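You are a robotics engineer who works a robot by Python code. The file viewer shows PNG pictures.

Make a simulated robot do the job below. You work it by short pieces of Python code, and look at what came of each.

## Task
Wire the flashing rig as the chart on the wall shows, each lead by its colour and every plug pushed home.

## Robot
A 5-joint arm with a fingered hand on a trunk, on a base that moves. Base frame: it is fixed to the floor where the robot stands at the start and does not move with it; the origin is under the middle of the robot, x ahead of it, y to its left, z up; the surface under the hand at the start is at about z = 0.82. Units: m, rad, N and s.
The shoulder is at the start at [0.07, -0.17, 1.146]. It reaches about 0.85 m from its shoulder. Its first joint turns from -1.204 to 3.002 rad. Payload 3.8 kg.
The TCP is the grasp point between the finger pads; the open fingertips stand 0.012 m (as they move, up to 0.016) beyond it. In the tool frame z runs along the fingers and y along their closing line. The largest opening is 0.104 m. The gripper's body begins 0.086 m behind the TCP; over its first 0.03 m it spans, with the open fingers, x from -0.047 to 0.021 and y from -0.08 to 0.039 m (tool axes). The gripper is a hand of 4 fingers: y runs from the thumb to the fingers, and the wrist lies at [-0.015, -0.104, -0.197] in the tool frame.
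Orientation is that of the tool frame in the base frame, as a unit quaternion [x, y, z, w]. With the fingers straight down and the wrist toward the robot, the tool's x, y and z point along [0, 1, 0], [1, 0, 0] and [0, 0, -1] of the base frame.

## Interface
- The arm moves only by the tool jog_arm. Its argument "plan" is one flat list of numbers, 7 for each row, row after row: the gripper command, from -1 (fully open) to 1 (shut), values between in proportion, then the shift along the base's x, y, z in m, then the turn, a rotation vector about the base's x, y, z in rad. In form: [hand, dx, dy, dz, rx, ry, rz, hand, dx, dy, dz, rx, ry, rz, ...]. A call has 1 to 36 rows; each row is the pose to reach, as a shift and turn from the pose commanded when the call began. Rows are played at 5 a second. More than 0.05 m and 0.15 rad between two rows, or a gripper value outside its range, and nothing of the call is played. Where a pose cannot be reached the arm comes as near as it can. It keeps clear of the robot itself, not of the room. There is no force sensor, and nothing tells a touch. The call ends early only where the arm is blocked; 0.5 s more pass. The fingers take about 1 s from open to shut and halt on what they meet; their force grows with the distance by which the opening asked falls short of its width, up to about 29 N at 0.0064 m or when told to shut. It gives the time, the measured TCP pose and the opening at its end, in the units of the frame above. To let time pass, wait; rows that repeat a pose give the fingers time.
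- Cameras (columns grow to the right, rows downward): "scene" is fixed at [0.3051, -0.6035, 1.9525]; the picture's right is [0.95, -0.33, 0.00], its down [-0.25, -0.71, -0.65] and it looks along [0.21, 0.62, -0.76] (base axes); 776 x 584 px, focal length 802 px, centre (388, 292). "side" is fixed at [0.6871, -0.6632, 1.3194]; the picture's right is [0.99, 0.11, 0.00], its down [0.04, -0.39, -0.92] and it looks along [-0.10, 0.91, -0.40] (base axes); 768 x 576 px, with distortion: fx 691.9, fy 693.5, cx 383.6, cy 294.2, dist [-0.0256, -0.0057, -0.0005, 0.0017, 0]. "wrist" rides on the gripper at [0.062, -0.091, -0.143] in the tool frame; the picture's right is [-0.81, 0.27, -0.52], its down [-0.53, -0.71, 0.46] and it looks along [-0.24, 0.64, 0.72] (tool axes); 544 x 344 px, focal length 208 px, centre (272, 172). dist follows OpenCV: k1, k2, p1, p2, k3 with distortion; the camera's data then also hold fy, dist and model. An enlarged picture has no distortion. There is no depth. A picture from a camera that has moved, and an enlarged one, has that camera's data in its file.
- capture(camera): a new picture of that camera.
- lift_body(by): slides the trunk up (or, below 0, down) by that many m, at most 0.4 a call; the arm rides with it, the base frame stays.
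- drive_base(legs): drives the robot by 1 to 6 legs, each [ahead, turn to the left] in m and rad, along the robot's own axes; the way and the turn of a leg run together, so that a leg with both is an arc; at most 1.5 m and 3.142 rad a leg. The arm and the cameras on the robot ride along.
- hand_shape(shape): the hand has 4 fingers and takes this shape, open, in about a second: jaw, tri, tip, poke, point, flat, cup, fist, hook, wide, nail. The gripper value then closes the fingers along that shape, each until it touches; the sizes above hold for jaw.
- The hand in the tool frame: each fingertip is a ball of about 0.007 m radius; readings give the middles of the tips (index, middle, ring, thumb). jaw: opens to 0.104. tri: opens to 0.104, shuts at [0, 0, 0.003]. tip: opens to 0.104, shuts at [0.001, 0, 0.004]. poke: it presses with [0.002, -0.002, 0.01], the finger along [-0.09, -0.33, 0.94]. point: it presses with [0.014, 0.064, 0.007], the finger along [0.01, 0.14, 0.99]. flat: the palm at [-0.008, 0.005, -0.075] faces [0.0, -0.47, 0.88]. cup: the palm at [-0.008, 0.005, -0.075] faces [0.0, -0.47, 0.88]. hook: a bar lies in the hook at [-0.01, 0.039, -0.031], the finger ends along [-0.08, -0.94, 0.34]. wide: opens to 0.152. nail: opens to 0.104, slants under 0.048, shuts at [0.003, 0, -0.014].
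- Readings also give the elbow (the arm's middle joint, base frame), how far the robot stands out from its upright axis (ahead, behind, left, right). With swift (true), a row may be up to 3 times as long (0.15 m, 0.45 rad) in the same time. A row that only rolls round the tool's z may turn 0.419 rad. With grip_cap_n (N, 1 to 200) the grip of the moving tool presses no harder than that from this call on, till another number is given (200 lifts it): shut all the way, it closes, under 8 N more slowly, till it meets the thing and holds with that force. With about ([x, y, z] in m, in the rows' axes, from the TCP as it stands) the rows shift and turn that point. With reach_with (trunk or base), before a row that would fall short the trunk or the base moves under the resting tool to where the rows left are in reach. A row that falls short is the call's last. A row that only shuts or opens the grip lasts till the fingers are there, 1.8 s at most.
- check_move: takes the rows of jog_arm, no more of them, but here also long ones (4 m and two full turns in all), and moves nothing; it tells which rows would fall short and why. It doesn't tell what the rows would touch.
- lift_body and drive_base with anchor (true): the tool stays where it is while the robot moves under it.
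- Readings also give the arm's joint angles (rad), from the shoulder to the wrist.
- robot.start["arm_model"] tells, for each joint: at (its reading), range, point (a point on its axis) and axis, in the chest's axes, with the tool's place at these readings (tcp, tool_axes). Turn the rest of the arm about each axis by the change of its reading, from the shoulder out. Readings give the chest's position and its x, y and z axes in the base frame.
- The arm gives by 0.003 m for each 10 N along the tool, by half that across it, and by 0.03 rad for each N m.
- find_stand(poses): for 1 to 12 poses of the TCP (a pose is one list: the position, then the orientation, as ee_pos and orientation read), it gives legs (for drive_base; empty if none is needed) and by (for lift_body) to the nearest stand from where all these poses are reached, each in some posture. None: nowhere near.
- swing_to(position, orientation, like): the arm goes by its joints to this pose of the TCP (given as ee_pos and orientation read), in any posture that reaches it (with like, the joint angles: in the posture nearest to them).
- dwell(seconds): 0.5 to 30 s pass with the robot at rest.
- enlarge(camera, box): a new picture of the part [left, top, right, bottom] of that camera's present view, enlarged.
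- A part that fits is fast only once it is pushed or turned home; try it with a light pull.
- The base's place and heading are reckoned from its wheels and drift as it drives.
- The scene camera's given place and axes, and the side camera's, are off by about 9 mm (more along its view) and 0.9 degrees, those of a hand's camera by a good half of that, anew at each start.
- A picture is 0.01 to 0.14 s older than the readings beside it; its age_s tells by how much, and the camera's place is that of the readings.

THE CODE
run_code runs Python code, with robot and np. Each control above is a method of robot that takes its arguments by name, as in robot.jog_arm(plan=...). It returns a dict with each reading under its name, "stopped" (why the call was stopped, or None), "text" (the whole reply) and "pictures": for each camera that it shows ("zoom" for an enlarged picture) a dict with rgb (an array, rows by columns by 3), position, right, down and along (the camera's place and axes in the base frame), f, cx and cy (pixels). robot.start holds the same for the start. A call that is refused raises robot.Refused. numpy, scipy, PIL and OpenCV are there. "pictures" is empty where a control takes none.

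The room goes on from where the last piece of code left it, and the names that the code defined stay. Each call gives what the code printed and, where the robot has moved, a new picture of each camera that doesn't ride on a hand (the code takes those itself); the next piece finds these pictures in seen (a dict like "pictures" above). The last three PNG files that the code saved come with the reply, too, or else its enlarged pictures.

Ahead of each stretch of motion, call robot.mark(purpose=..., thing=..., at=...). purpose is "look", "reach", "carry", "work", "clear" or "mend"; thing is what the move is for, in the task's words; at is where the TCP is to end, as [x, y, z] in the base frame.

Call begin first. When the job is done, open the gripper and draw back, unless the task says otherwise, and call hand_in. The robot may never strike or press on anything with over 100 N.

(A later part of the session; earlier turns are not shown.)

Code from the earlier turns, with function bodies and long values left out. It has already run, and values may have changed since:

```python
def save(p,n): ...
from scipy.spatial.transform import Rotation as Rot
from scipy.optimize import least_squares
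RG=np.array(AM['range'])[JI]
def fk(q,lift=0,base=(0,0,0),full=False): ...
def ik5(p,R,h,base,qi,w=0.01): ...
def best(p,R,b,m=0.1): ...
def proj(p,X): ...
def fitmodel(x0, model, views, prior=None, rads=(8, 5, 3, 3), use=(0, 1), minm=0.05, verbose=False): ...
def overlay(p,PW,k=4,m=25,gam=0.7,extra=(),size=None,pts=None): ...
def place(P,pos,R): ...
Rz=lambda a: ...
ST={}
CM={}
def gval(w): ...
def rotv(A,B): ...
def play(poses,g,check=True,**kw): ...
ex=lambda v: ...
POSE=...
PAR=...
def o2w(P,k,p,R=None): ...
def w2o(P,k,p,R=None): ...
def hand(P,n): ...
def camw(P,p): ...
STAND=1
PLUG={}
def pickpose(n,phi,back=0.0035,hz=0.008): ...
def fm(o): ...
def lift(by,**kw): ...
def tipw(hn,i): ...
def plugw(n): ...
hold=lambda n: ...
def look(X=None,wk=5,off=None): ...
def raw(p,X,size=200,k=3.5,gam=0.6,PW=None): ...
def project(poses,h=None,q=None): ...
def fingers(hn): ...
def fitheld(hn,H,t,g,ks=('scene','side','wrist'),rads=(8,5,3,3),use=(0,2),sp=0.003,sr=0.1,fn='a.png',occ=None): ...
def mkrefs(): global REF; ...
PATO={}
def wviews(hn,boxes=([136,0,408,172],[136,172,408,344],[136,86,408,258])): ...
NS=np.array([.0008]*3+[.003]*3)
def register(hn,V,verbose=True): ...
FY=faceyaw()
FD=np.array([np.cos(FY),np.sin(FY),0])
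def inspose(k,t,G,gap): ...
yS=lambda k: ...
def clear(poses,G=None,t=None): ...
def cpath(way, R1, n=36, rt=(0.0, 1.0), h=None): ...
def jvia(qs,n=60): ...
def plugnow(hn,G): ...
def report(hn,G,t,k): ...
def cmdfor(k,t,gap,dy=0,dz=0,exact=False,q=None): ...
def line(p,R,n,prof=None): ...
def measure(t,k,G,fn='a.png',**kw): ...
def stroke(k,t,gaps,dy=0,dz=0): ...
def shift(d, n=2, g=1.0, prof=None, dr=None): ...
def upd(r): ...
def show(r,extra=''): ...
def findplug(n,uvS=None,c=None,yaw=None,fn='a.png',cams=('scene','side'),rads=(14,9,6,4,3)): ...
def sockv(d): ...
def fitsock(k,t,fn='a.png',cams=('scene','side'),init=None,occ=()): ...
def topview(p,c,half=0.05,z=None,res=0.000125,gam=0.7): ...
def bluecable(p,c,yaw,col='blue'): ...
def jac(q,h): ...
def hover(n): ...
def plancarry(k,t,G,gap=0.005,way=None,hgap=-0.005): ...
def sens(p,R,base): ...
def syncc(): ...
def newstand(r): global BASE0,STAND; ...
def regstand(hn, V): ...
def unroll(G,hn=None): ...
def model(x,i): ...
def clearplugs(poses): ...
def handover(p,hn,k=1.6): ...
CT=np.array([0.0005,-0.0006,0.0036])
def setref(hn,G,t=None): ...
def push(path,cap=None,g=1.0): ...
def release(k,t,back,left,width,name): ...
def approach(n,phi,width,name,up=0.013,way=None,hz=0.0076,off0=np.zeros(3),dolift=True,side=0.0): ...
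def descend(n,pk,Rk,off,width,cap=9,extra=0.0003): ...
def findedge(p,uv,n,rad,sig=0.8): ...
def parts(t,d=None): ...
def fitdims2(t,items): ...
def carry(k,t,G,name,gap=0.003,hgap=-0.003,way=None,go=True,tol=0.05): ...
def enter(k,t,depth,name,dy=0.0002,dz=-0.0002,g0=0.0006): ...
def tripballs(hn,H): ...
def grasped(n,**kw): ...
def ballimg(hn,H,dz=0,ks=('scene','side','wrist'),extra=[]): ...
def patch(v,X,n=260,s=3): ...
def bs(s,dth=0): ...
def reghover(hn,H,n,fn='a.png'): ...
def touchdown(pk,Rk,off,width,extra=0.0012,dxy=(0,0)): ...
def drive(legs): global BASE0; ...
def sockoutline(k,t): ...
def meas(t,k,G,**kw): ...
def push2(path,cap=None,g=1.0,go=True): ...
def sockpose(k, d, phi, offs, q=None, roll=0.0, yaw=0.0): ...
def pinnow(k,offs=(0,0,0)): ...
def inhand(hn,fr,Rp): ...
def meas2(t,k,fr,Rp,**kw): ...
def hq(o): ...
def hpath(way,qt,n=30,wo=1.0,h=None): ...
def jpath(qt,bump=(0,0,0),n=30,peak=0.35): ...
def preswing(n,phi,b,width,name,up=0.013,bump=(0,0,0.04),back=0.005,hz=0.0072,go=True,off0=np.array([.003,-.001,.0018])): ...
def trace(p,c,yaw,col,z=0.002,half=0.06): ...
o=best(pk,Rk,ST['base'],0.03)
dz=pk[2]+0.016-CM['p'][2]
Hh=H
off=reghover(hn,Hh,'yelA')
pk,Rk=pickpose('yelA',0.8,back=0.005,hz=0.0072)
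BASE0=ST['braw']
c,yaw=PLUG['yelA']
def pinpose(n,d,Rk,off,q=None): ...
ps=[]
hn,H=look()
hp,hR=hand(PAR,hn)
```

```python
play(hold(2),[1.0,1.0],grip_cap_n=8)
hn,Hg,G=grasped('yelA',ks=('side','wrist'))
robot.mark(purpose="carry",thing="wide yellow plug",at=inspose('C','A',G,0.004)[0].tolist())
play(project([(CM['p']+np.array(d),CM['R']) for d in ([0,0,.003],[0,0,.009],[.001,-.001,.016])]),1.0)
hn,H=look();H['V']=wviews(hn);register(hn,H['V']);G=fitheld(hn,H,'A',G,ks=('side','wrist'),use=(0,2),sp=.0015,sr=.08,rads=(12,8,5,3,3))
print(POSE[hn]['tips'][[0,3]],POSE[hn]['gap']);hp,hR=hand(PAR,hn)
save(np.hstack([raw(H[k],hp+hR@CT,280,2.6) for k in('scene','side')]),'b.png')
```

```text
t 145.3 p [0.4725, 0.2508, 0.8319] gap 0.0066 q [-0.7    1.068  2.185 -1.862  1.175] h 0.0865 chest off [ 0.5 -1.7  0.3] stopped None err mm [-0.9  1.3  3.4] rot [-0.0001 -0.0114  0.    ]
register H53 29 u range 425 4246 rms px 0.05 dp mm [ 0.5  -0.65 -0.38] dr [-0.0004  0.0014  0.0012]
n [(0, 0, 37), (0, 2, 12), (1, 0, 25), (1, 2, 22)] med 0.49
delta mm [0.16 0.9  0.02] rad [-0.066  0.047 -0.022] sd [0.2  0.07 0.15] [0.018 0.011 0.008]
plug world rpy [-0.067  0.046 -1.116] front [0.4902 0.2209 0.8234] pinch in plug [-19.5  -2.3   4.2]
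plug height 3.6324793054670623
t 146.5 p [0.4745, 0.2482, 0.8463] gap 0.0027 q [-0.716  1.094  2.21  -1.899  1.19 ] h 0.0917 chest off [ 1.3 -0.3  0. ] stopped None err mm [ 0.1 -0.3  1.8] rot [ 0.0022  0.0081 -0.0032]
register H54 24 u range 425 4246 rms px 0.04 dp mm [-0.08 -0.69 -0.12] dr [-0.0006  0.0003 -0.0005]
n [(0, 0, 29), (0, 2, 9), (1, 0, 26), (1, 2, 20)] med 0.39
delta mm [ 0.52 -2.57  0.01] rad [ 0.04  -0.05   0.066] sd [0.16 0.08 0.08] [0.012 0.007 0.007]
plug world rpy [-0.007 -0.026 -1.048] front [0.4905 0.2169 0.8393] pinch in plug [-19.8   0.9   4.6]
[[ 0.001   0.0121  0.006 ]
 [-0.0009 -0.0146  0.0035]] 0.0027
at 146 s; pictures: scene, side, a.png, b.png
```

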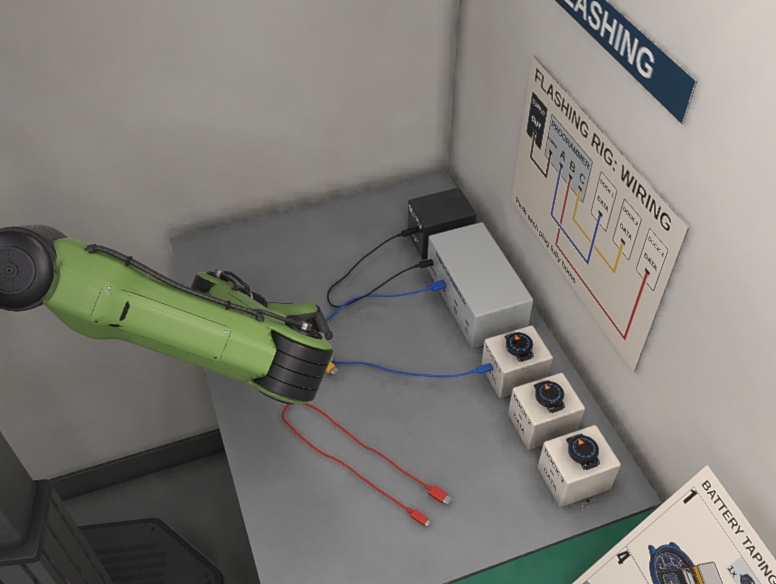

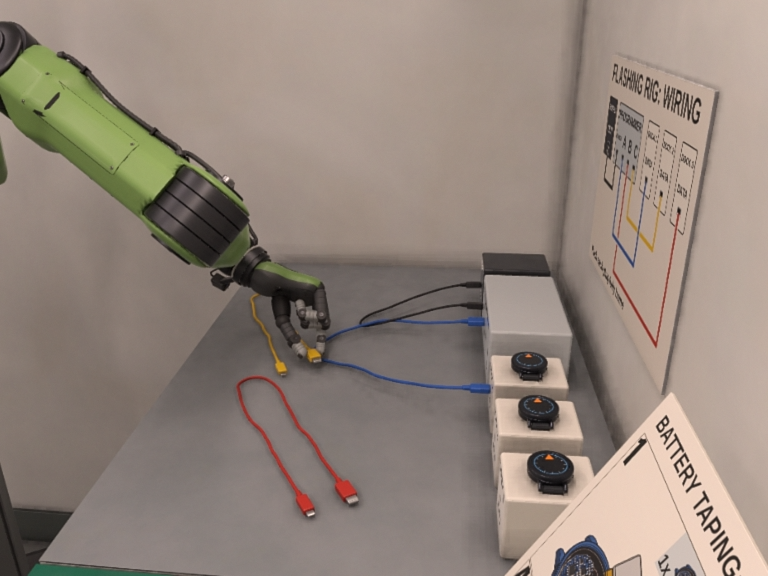

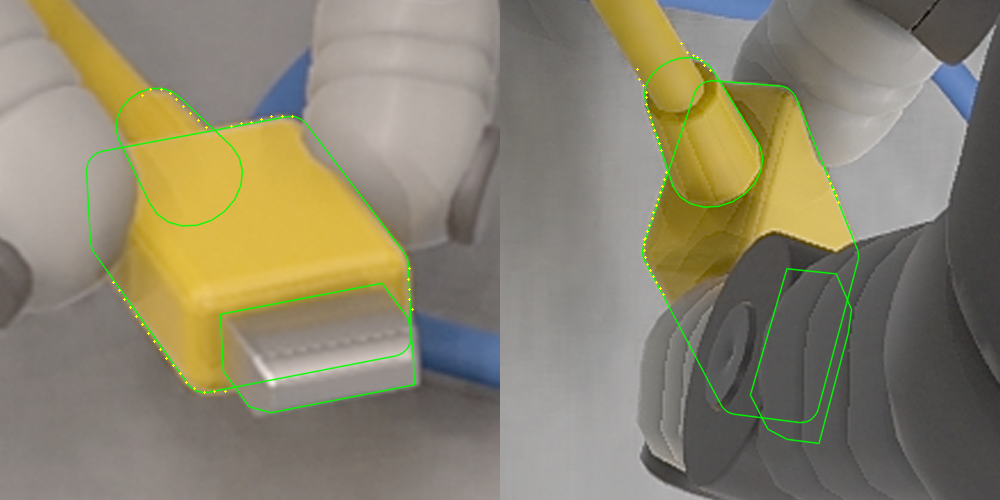

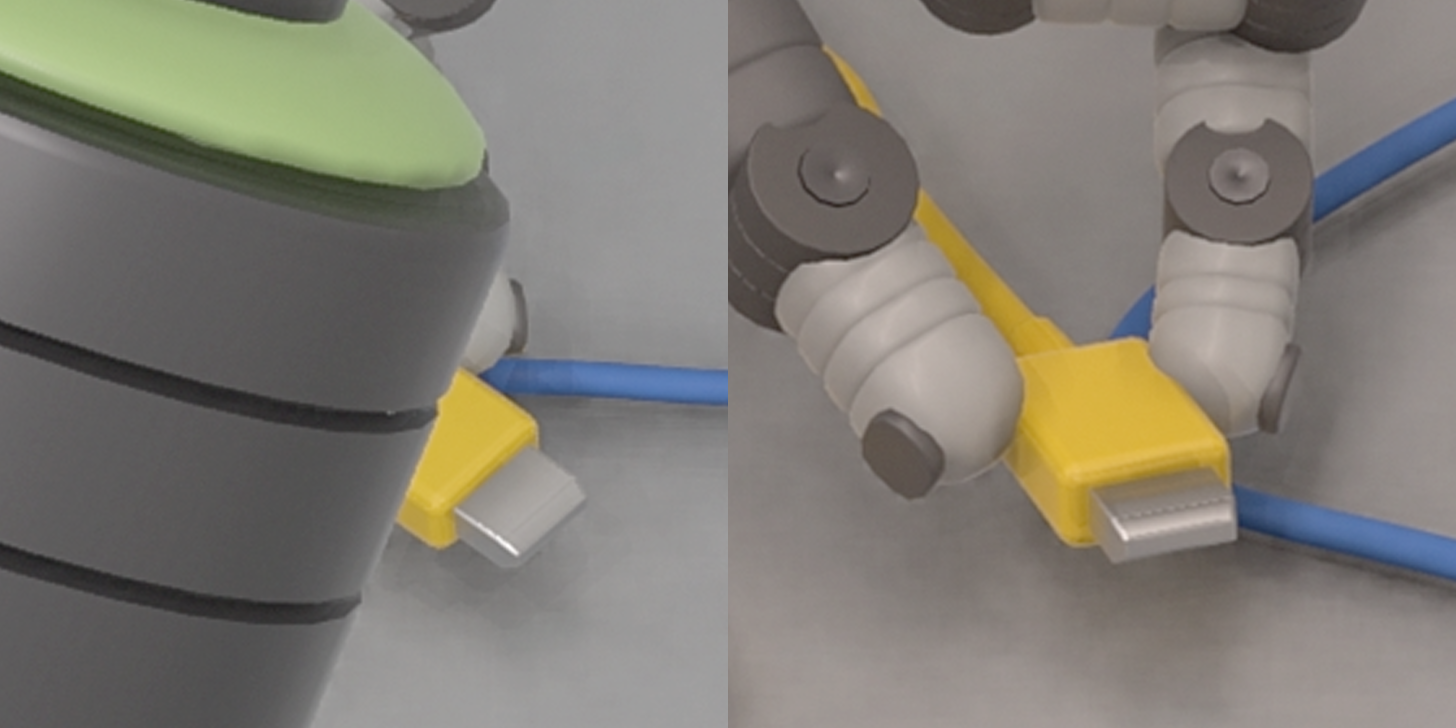

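```python
def carry2(k,t,G,name,gap=0.004,hgap=-0.003,offi=np.array([0.0,0.0,0.0008]),bump=(-0.005,0,0.02),go=True,tol=0.045):
    p,R=inspose(k,t,G,gap);p=p-offi;pm,Rm=inspose(k,t,G,hgap);om=best(pm-offi,Rm,ST['base'],0.03);dh=om['h']-ST['h'];print(fm(om),'dh',dh,sens(pm,Rm,ST['base']))
    q1,e,er=ik5(pm-offi,Rm,ST['h'],ST['base'],om['q'])
    if np.linalg.norm(er)>=tol:
        robot.mark(purpose='carry',thing=name,at=p.tolist());lift(dh)
    qt,e,er=ik5(p,R,ST['h'],ST['base'],om['q'])
    poses=jpath(qt,bump,peak=0.65);cl=clear(poses,G,t);cp=clearplugs(poses);print(len(poses),'er',er,'step',hpath.step,cl,cp)
    print(np.array([np.r_[o2w(PAR,STAND,p_+R_@G[0]),Rot.from_matrix(R_@G[1]).as_euler('xyz')] for p_,R_ in poses]).round(3))
    return poses
poses=carry2('C','A',G,'wide yellow plug')
```

```text
([-0.21, 0.85, 0.35, 0.6, 0.06], 0.288) dh 0.19656929118808542 (np.float64(0.289), array([-1.23,  0.11]), array([-0.075, -0.128, -0.183]), 'rad/10mm 0.052')
t 149.2 p [0.4755, 0.2478, 1.0416] gap 0.0034 q [-0.719  1.105  2.218 -1.911  1.196] h 0.2827 chest off [ 2.3 -0.9  0. ] stopped None err mm [ 1.1 -0.7  0.5] rot [ 0.0009 -0.0015 -0.0021]
12 er [0.0061 0.0376 0.0407] step 0.09574112578739352 ((np.float64(0.0023), 10, 21, 1), (np.float64(0.04), 11, 21)) (0.0342, 8, 2, 'A')
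[[ 0.5    0.223  1.026 -0.017 -0.03  -0.986]
 [ 0.52   0.234  1.011 -0.051 -0.026 -0.918]
 [ 0.551  0.247  0.989 -0.099 -0.018 -0.808]
 [ 0.583  0.258  0.969 -0.14  -0.007 -0.693]
 [ 0.614  0.264  0.95  -0.172  0.009 -0.577]
 [ 0.643  0.267  0.932 -0.191  0.033 -0.459]
 [ 0.67   0.266  0.914 -0.19   0.066 -0.341]
 [ 0.694  0.261  0.897 -0.161  0.101 -0.226]
 [ 0.715  0.251  0.879 -0.099  0.119 -0.117]
 [ 0.726  0.235  0.867 -0.035  0.094 -0.01 ]
 [ 0.726  0.224  0.863 -0.004  0.058  0.059]
 [ 0.725  0.219  0.863  0.009  0.037  0.092]]
at 150 s; pictures: scene, side
```

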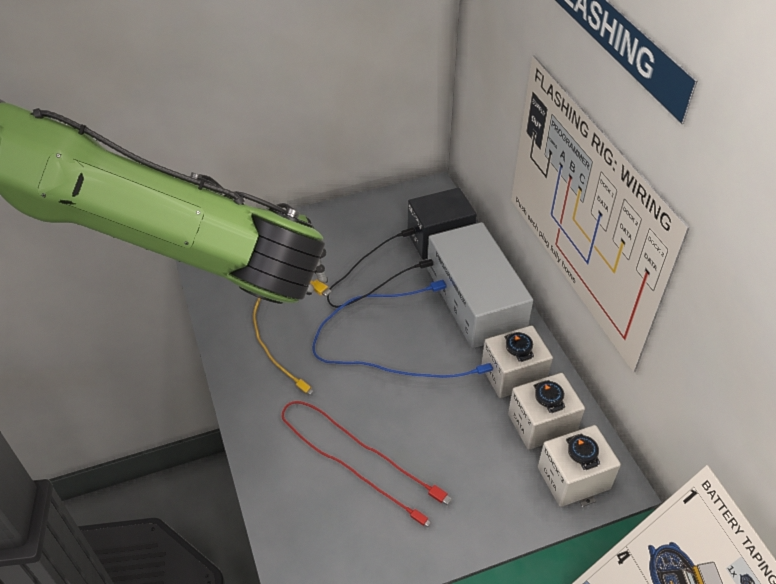

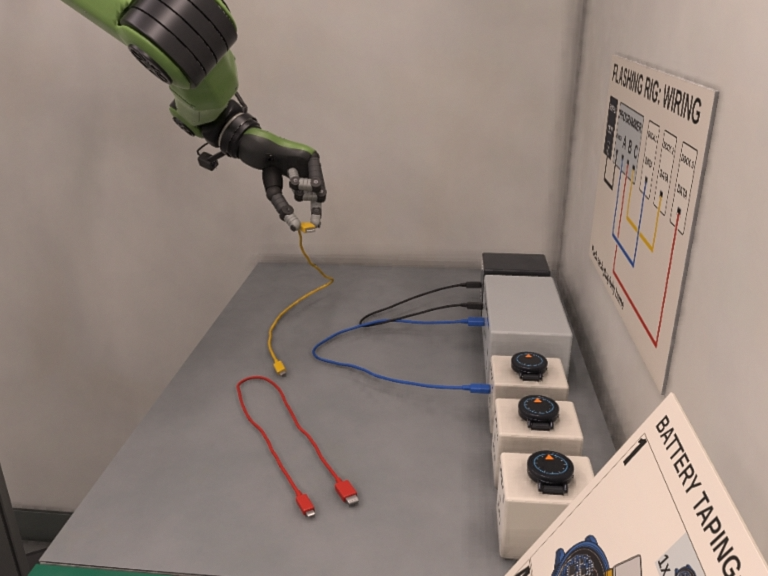

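```python
hn,H=look();H['V']=wviews(hn);register(hn,H['V']);G=fitheld(hn,H,'A',G,ks=('scene','side','wrist'),use=(0,2),sp=.0015,sr=.12,rads=(16,12,8,5,3,3))
poses=carry2('C','A',G,'wide yellow plug',bump=(-0.028,-0.022,0.012),gap=0.005)
```

```text
register H55 51 u range 285 4246 rms px 0.04 dp mm [-0.93  0.28  1.46] dr [-0.0016 -0.0018  0.0009]
n [(0, 0, 40), (0, 2, 6), (1, 0, 27), (1, 2, 6), (2, 0, 28), (2, 2, 23)] med 0.27
delta mm [-0.26  0.17 -0.15] rad [ 0.005 -0.043 -0.025] sd [0.11 0.08 0.08] [0.011 0.005 0.006]
plug world rpy [ 0.008 -0.077 -1.071] front [0.4905 0.2177 1.0367] pinch in plug [-19.3   0.6   5.1]
([-0.32, 0.9, 0.49, 0.55, 0.16], 0.276) dh -0.006981353411093738 (np.float64(0.277), array([-1.35, -0.01]), array([-0.013, -0.223, -0.202]), 'rad/10mm 0.045')
13 er [0.0001 0.0091 0.0083] step 0.10071518263879747 ((np.float64(0.0051), 12, 21, 1), (np.float64(0.0402), 11, 21)) (0.0445, 9, 2, 'A')
[[ 0.496  0.221  1.026 -0.018 -0.076 -1.011]
 [ 0.509  0.226  1.011 -0.064 -0.077 -0.943]
 [ 0.529  0.231  0.989 -0.126 -0.076 -0.837]
 [ 0.55   0.235  0.97  -0.18  -0.071 -0.728]
 [ 0.572  0.238  0.952 -0.226 -0.06  -0.617]
 [ 0.594  0.24   0.936 -0.262 -0.041 -0.504]
 [ 0.618  0.241  0.92  -0.283 -0.011 -0.391]
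 [ 0.642  0.24   0.904 -0.279  0.031 -0.281]
 [ 0.667  0.238  0.889 -0.236  0.08  -0.18 ]
 [ 0.694  0.235  0.874 -0.146  0.104 -0.1  ]
 [ 0.715  0.229  0.865 -0.056  0.076 -0.022]
 [ 0.723  0.222  0.863 -0.015  0.033  0.032]
 [ 0.724  0.218  0.864  0.001  0.009  0.059]]
at 151 s; pictures: a.png
```

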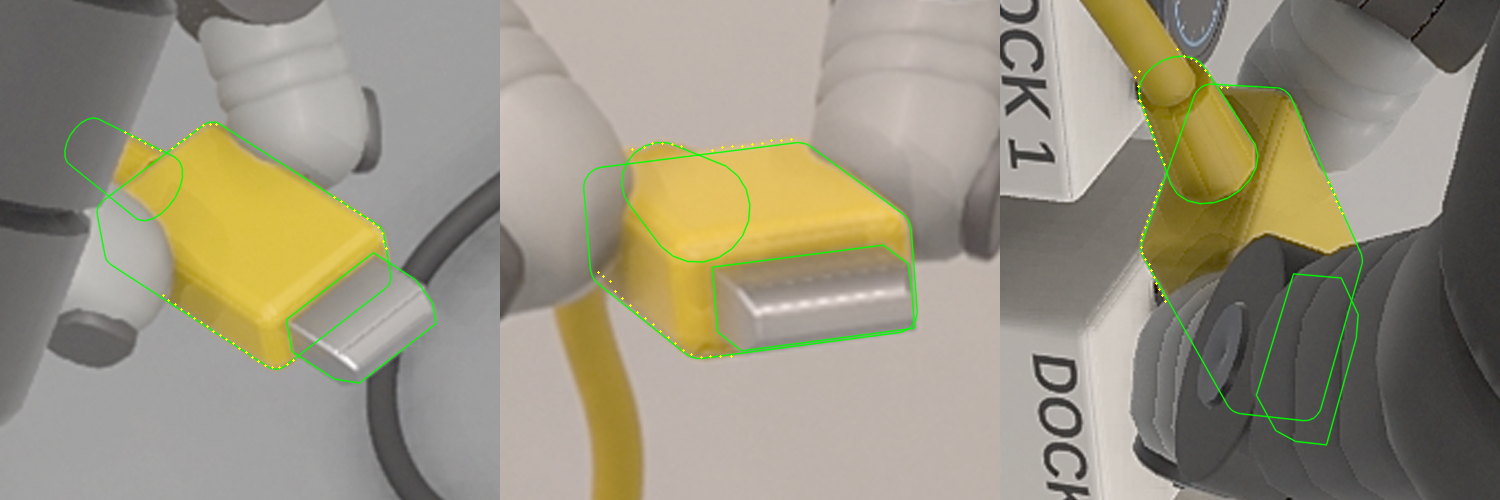

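```python
play(poses,1.0)
hn,H,G=meas('A','C',G,sp=.0015,sr=.08,rads=(12,8,5,3,3))
```

```text
t 153.8 p [0.6947, 0.2351, 0.8736] gap 0.0032 q [-0.335  0.894  0.518  0.536  0.154] h 0.2859 chest off [ 0.6 -1.7  0. ] stopped None err mm [-1.7  0.   1.7] rot [-0.0063  0.0013  0.0022]
register H56 7 u range 175 1341 rms px 0.14 dp mm [1.09 0.83 0.52] dr [-0.0011  0.0002 -0.0038]
n [(0, 0, 28), (1, 0, 35), (2, 0, 20), (2, 2, 22)] med 0.25
delta mm [ 1.83  0.9  -0.22] rad [ 0.009 -0.007 -0.006] sd [0.12 0.13 0.09] [0.009 0.006 0.008]
plug world rpy [0.002 0.004 0.026] front [0.7249 0.2199 0.8657] pinch in plug [-21.1  -0.3   5.4]
>> tip along -3.79 left 1.85 up 1.03 | front along -12.79 left 1.84 up 1.07 | rpy [0.002 0.004 0.001]
hand-cmd mm [-0.6  0.9  2.3] [-0.0074  0.0016 -0.0017]
[[0.0, 0.0118, 0.0056], [0.0005, -0.0142, 0.0038]] 0.0032
at 154 s; pictures: scene, side, a.png, b.png
```

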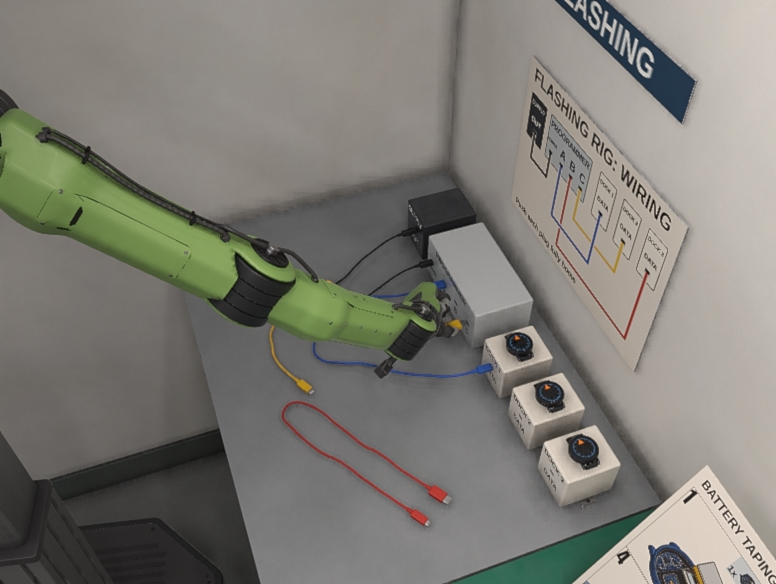

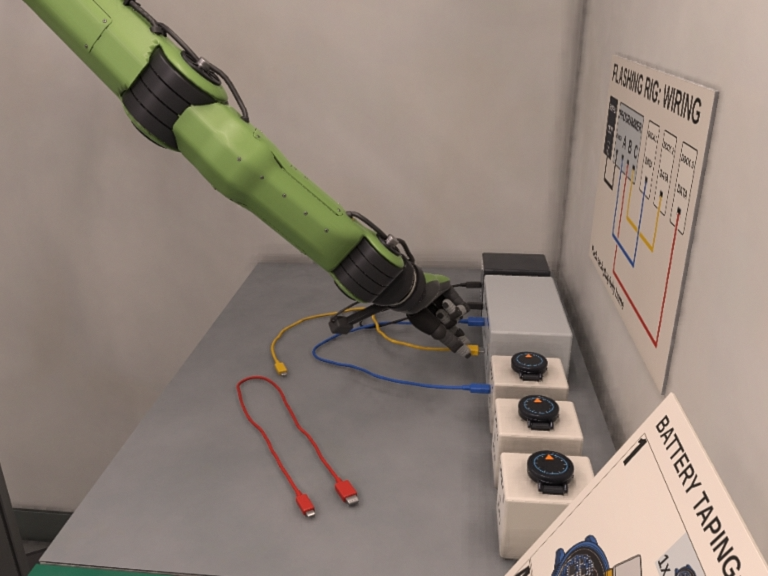

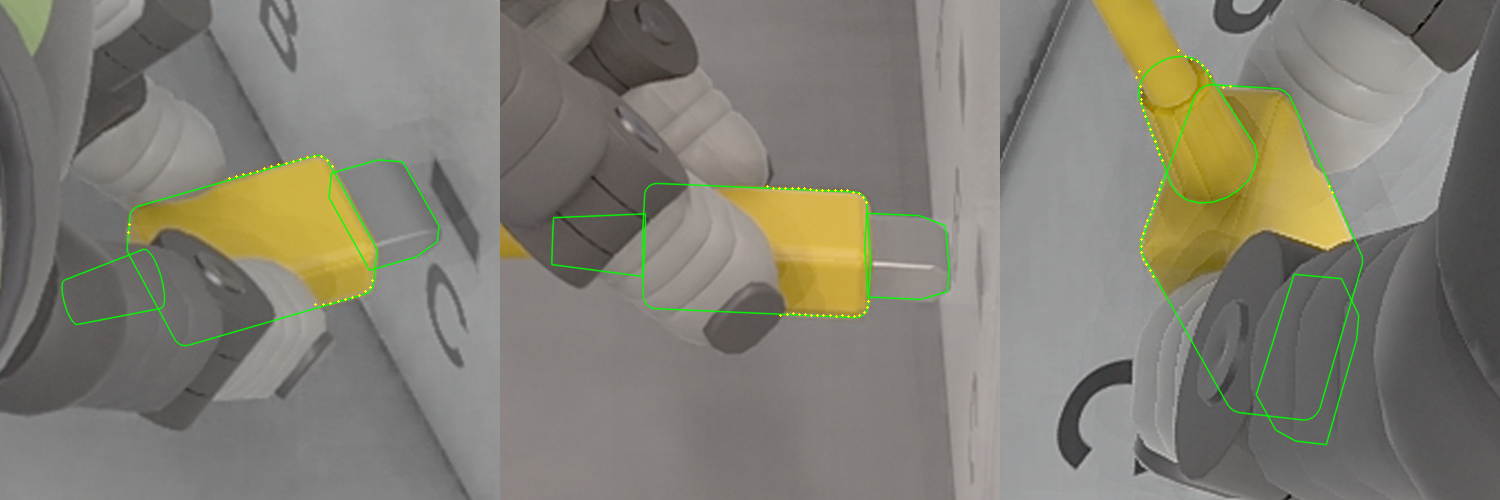

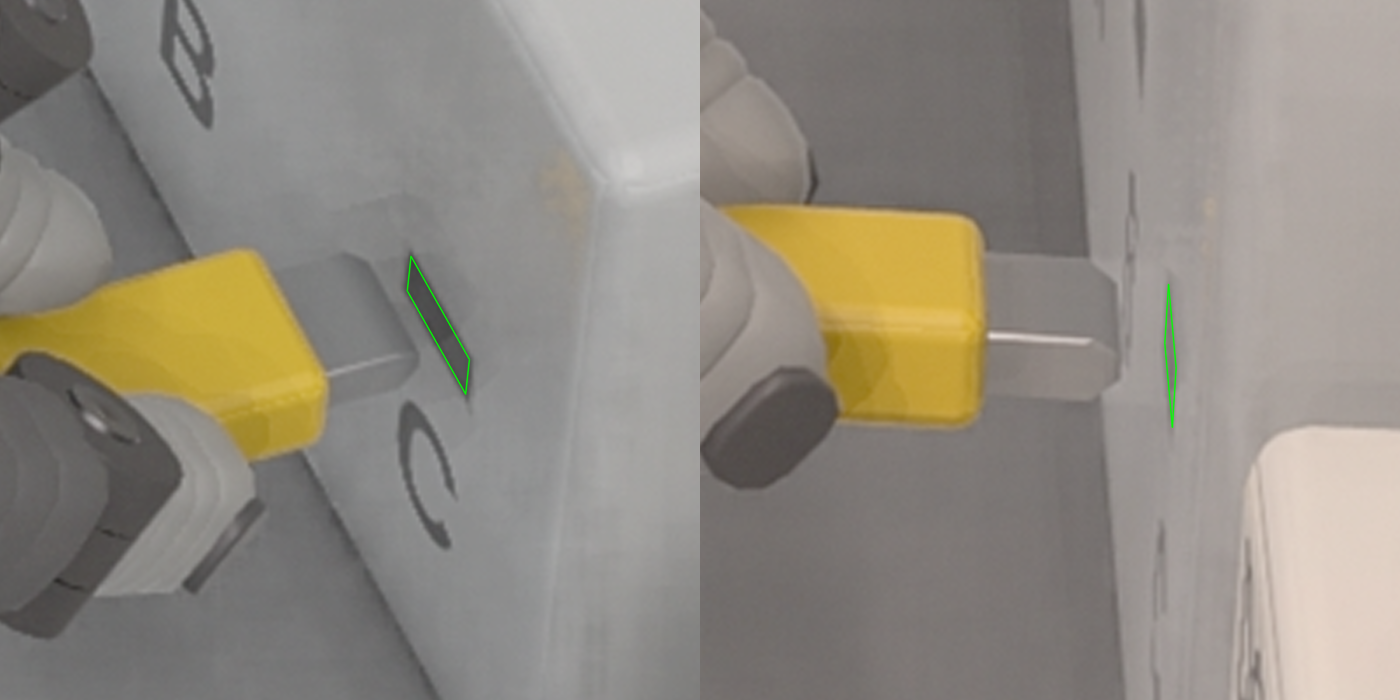

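```python
def jointfit(hn,H,t,k,g,sp=0.0006,sr=0.05,ks=('scene','side','wrist'),rads=(8,5,3,3),fn='a.png'):
    P_=parts(t);V=[H[c] for c in ks];ob=PATO.get(hn,[]);x0=PAR['n'+hn].copy();oc=fingers(hn)
    def Pp(x):
        P=dict(PAR);P['n'+hn]=x0+x[6:];return P
    def gg(x): return g[0]+g[1]@(x[:3]+np.cross(x[3:6],[0.017,0,0])),g[1]@ex(x[3:6])
    def model(x,i):
        P=Pp(x);hp,hR=hand(P,hn);a,b=gg(x);return camw(P,V[i]),place(P_,hp+hR@a,hR@b),oc
    def prior(x):
        P=Pp(x);C={id(p):camw(P,p) for p,_,_,_ in ob}
        return np.r_[np.concatenate([(proj(C[id(p)],X)[0]-uv)/0.35 for p,X,uv,_ in ob]+[np.zeros(0)]),(x0+x[6:])/(NS*1.5),x[:3]/sp,x[3:6]/sr]
    x=fitmodel(np.zeros(12),model,V,prior=prior,rads=rads,use=(0,2),minm=0.03,verbose=True)
    if fn: save(np.hstack([overlay(model(x,i)[0],model(x,i)[1],gam=0.55) for i in range(len(V))]),fn)
    PAR['n'+hn]=x0+x[6:];G=gg(x);print('in-hand change',(x[:3]*1e3).round(2),x[3:6].round(3),'n',(PAR['n'+hn][:3]*1e3).round(2),PAR['n'+hn][3:].round(4),'pinch',(G[1].T@(CT-G[0])*1e3).round(1))
    report(hn,G,t,k);setref(hn,G);hp,hR=w2o(PAR,STAND,*hand(PAR,hn));print('hand-cmd mm',((hp-CM['p'])*1e3).round(1));return G
Gp=(G[0]-G[1]@np.array([.00183,.0009,-.00022]),G[1]);PAR['n'+hn][:3]+=sockv([.0018,.0009,-.0002])
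G=jointfit(hn,H,'A','C',Gp)
for g_ in (0.0006,-0.0045,-0.009,-0.015): cmdfor('C','A',g_);print(g_,cmdfor.er.round(3))
```

```text
n [(0, 0, 27), (1, 0, 33), (2, 0, 22), (2, 2, 23)] med 0.23
in-hand change [0.86 0.07 0.27] [-0.003  0.011 -0.003] n [2.04 1.75 0.13] [-0.0003  0.0003 -0.0019] pinch [-20.2   0.5   4.8]
>> tip along -3.77 left 1.88 up 0.87 | front along -12.77 left 1.88 up 0.99 | rpy [-0.     0.014  0.   ]
hand-cmd mm [0.4 1.8 1.9]
0.0006 [-0.003 -0.013 -0.016]
-0.0045 [-0.008 -0.028 -0.036]
-0.009 [-0.015 -0.041 -0.054]
-0.015 [-0.026 -0.057 -0.082]
at 154 s; pictures: a.png
```

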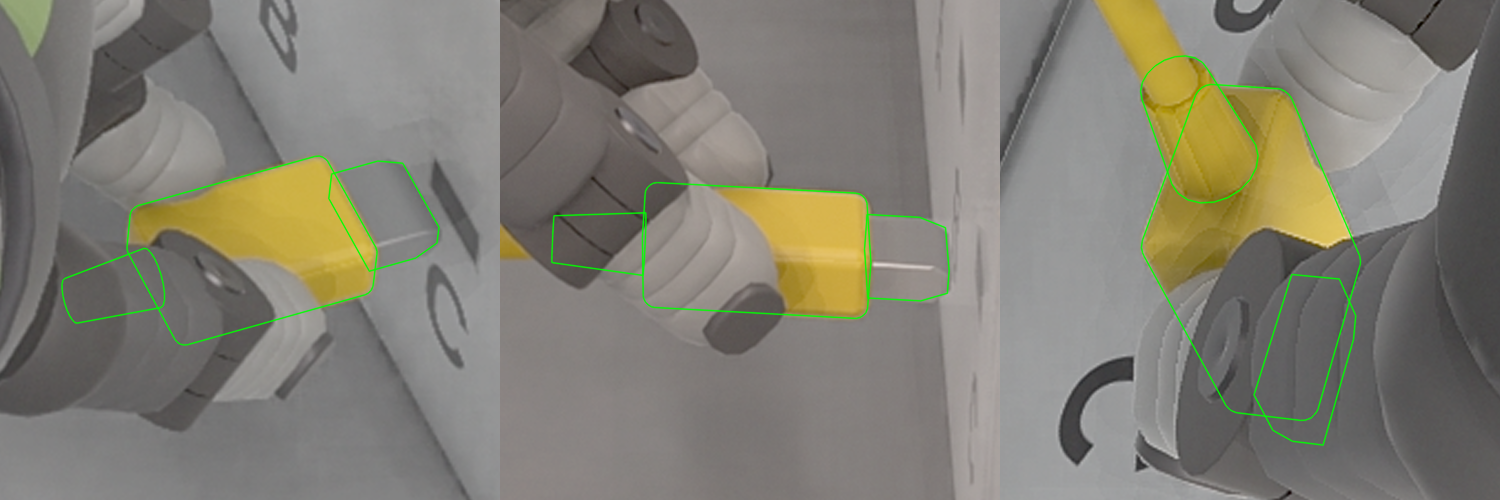

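```python
enter('C','A',0.004,'wide yellow plug into C',dy=0.0,dz=-0.0002,g0=0.0008)
def meas3(t,k,G,sp=0.0012,sr=0.06,rads=(12,8,5,3,3),**kw):
    hn,H=look();H['V']=wviews(hn,([120,0,392,172],[120,172,392,344]));register(hn,H['V'])
    G=jointfit(hn,H,t,k,G,sp=sp,sr=sr,rads=rads,**kw);print(POSE[hn]['tips'][[0,3]].tolist(),'balls',[(Rz(FY).T@(tipw(hn,i)-PAR['X'+k])*1e3).round(1).tolist() for i in (0,3)])
    save(np.hstack([raw(H[c],PAR['X'+k]-0.012*FD,220,3.2,PW=[sockoutline(k,t)]) for c in('scene','side')]),'b.png');return hn,H,G
hn,H,G=meas3('A','C',G)
```

```text
align [ 2.9 -1.2 -1.9] [-0.002 -0.027 -0.016] [-0.003 -0.013 -0.016]
orientation residual at end [-0.008 -0.027 -0.034]
t 155.3 p [0.7035, 0.2349, 0.8712] gap 0.0042 q [-0.253  0.867  0.417  0.557  0.091] h 0.2857 chest off [0.2 0.2 0.1] stopped None err mm [-0.4  0.3  1.6] rot [0.0012 0.0024 0.0042]
[[0.0, 0.0117, 0.0049], [-0.0084, -0.0027, -0.0572], [-0.0248, -0.0052, -0.0648], [0.0005, -0.0142, 0.0038]]
register H57 6 u range 175 1341 rms px 0.09 dp mm [ 0.05  0.64 -0.29] dr [-0.0023  0.0004 -0.0007]
n [(0, 0, 28), (1, 0, 34), (2, 0, 21), (2, 2, 22)] med 0.21
in-hand change [-0.65  0.6  -0.18] [ 0.01  -0.025  0.004] n [ 0.03  0.82 -0.14] [-0.0031  0.001  -0.0011] pinch [-19.4  -0.    5.1]
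>> tip along 2.57 left 0.09 up -0.12 | front along -6.42 left 0.34 up -0.57 | rpy [ 0.006 -0.05  -0.028]
hand-cmd mm [-0.4  1.1  1.4]
[[0.0, 0.0117, 0.0049], [0.0005, -0.0142, 0.0038]] balls [[-24.3, 13.1, 3.1], [-26.5, -12.8, 3.2]]
at 155 s; pictures: scene, side, a.png, b.png
```

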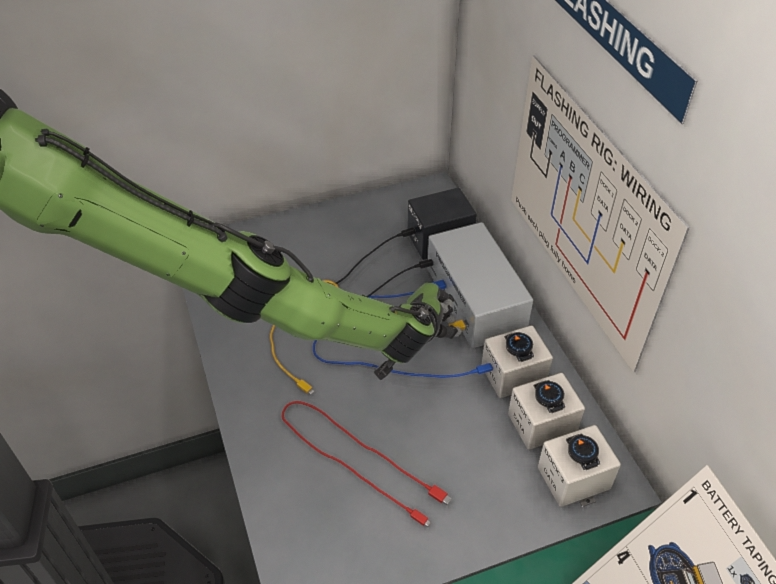

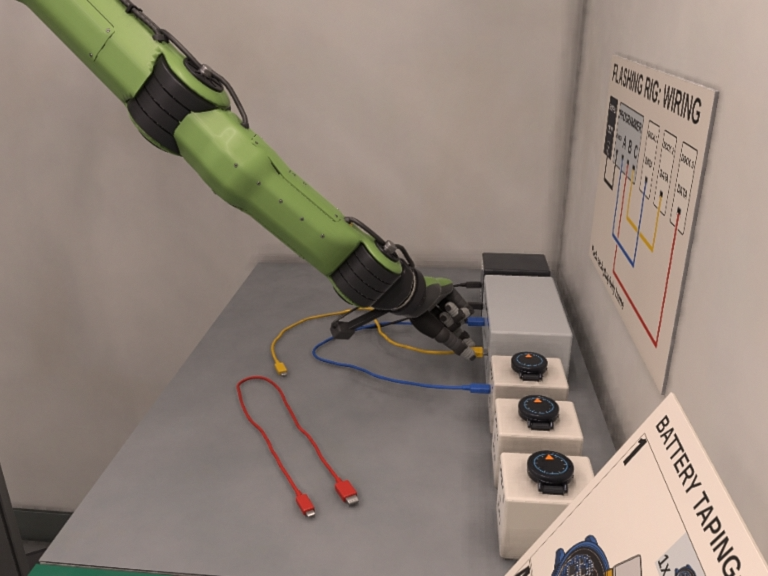

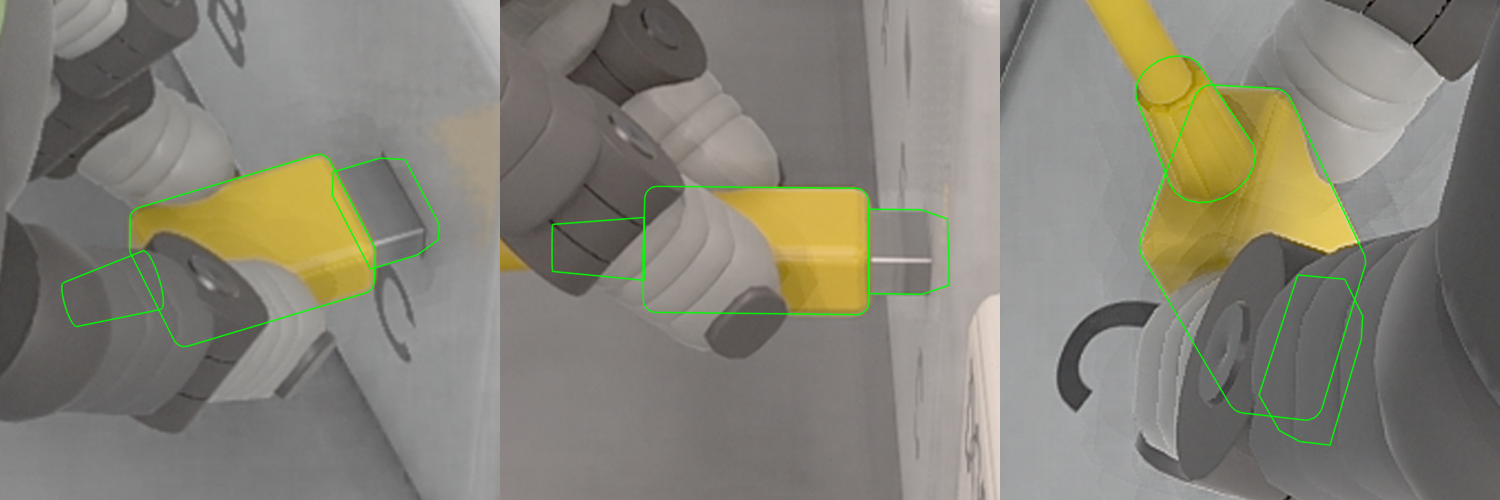

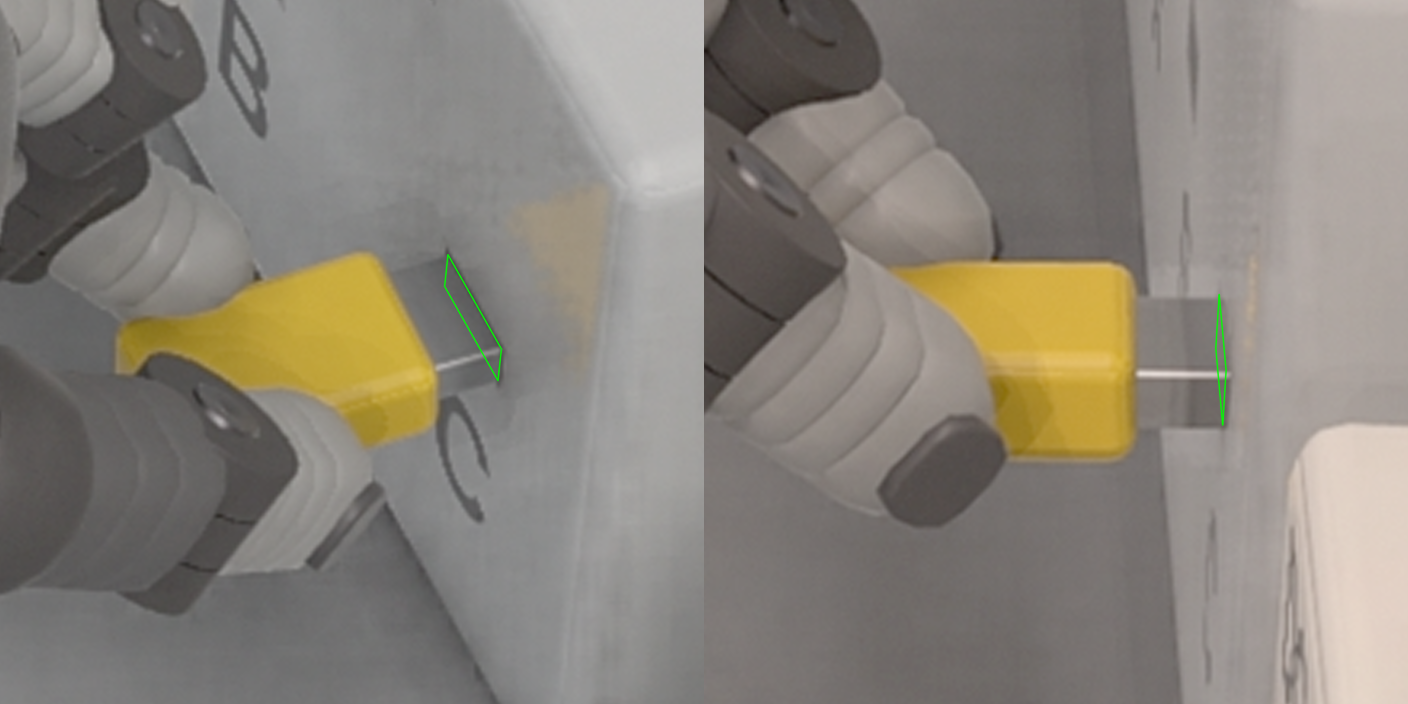

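```python
push2([(1.5,-1.1,0.4),(4.2,-2.0,0.7),(7.0,-2.8,0.7)],cap=17)
hn,H,G=meas3('A','C',G,sp=0.002)
```

```text
turn [-0.005 -0.036 -0.016] [-0.17  0.85  0.3   0.6   0.02]
t 156.3 p [0.7067, 0.2337, 0.8702] gap 0.0044 q [-0.192  0.853  0.333  0.59   0.04 ] h 0.2847 chest off [-2.   1.1  0.4] stopped None err mm [-4.2  1.5 -0. ] rot [0.0057 0.0087 0.0071]
register H58 6 u range 175 1341 rms px 0.12 dp mm [0.15 1.12 0.42] dr [-0.0021  0.0002 -0.0008]
n [(0, 0, 27), (1, 0, 31), (2, 0, 17), (2, 2, 22)] med 0.22
in-hand change [-1.34  0.36  0.26] [0.009 0.026 0.014] n [0.37 1.52 0.55] [-0.0029  0.0005 -0.0007] pinch [-18.2  -0.3   4.8]
>> tip along 4.96 left -0.20 up 0.01 | front along -4.02 left 0.03 up -0.49 | rpy [ 0.015 -0.055 -0.026]
hand-cmd mm [-3.9  3.   0.5]
[[0.0014, 0.0112, 0.0054], [0.0015, -0.0139, 0.0044]] balls [[-21.2, 11.9, 1.6], [-23.3, -13.1, 1.8]]
at 156 s; pictures: scene, side, a.png, b.png
```

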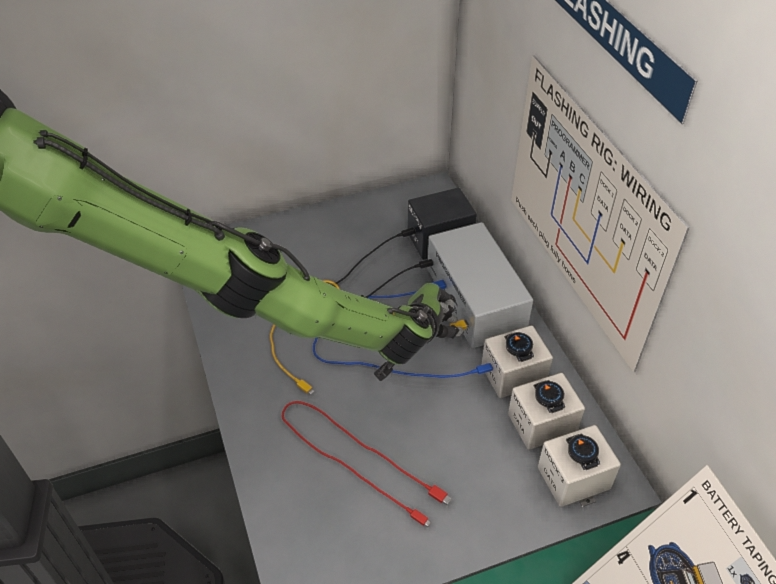

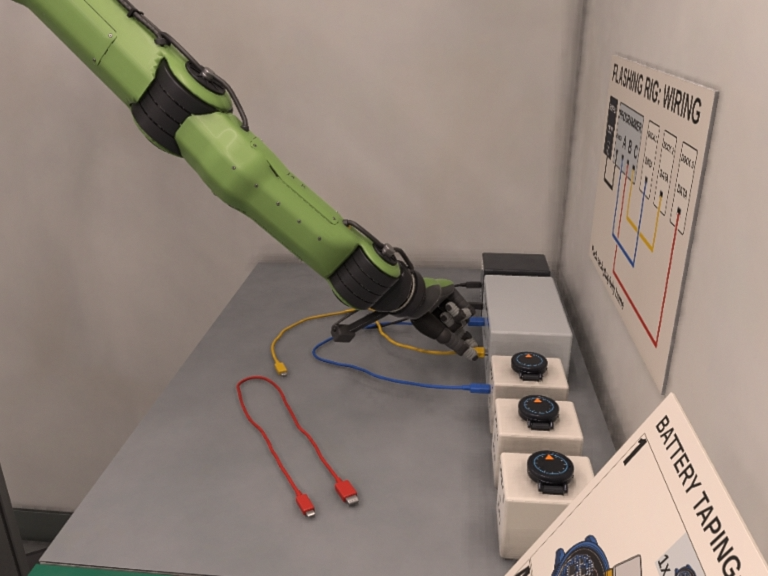

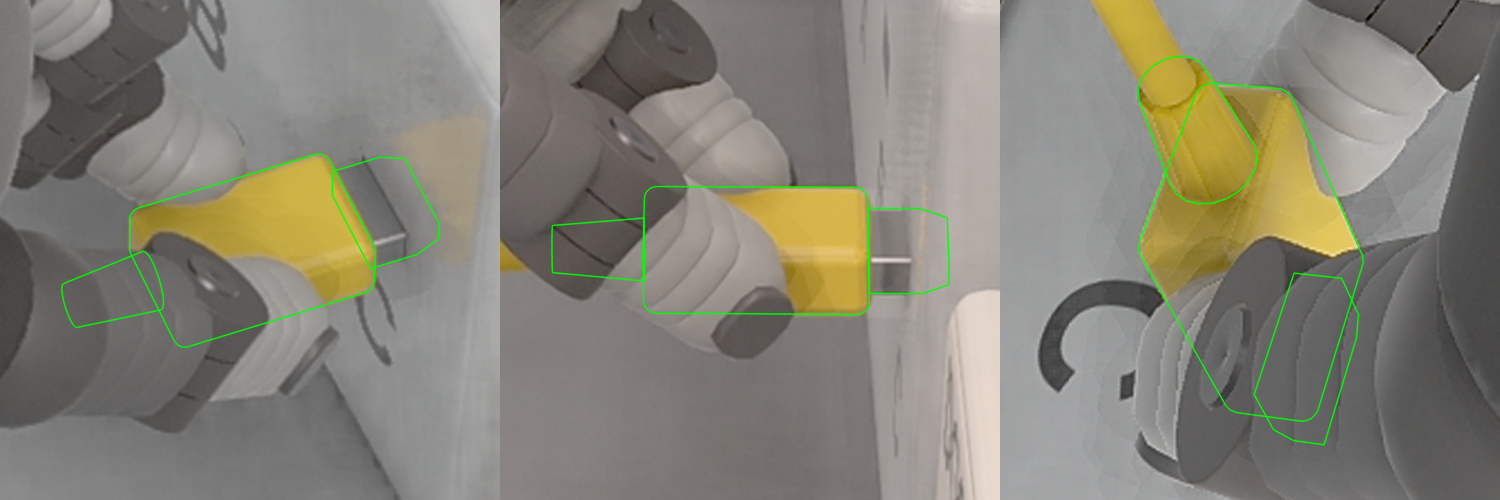

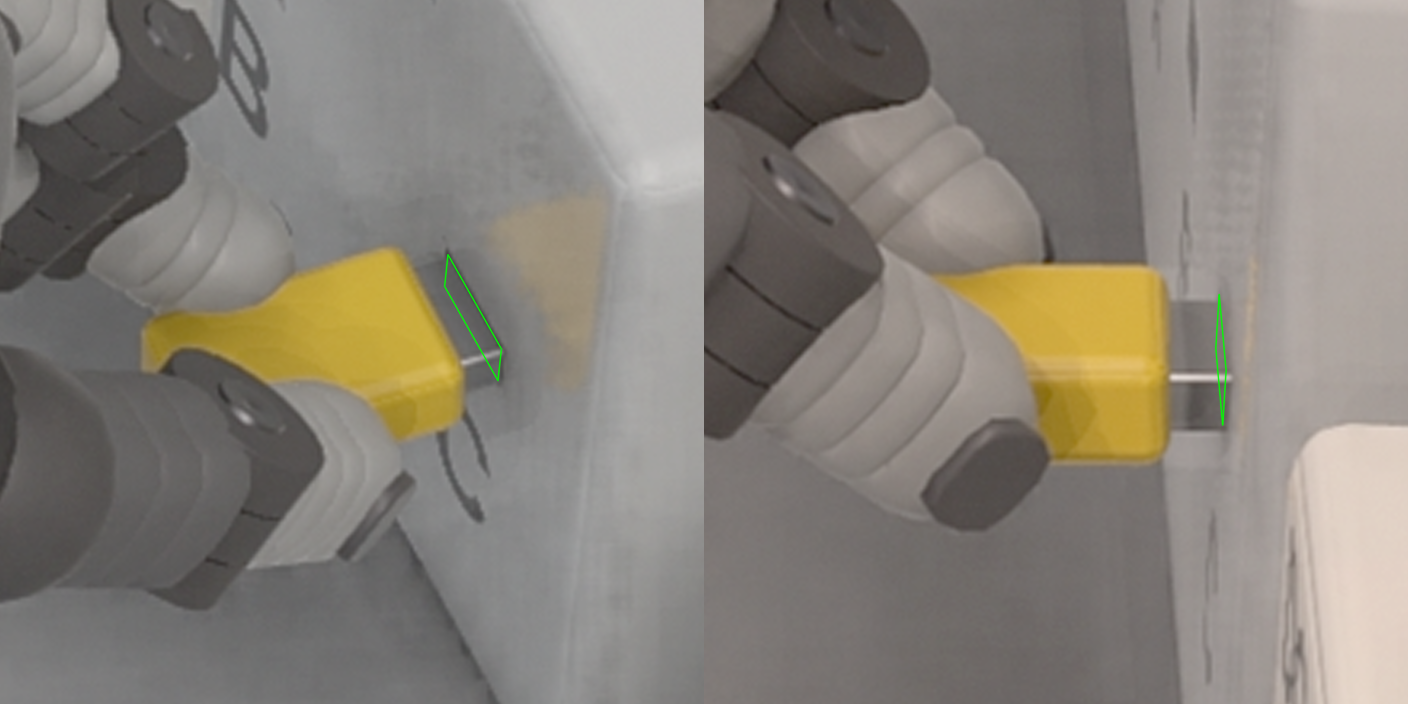

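```python
push2([(2.5,-0.9,0.8),(5.3,-1.5,1.3),(8.0,-2.0,1.5)],cap=19)
hn,H,G=meas3('A','C',G,sp=0.002)
```

```text
turn [-0.012 -0.029 -0.025] [-0.12  0.85  0.23  0.61 -0.02]
t 157.0 p [0.7113, 0.2324, 0.8719] gap 0.0044 q [-0.129  0.84   0.253  0.607 -0.009] h 0.2869 chest off [-3.   1.4  0.3] stopped None err mm [-7.6  1.7  0.2] rot [0.0062 0.006  0.0105]
register H59 7 u range 175 2601 rms px 0.08 dp mm [ 1.17  2.84 -0.16] dr [ 0.0006  0.0003 -0.0004]
n [(0, 0, 23), (1, 0, 27), (2, 0, 22), (2, 2, 18)] med 0.2
in-hand change [-2.26 -0.36  0.84] [-0.028  0.1    0.057] n [ 1.74  2.79 -0.42] [0.0017 0.0004 0.002 ] pinch [-16.5  -0.1   4. ]
>> tip along 8.98 left 0.07 up -0.25 | front along -0.02 left -0.03 up -0.13 | rpy [-0.021  0.013  0.012]
hand-cmd mm [-5.9  4.5 -0.2]
[[0.001, 0.0116, 0.0051], [-0.0002, -0.0131, 0.0035]] balls [[-14.8, 11.9, 2.9], [-17.0, -12.8, 4.6]]
at 157 s; pictures: scene, side, a.png, b.png
```

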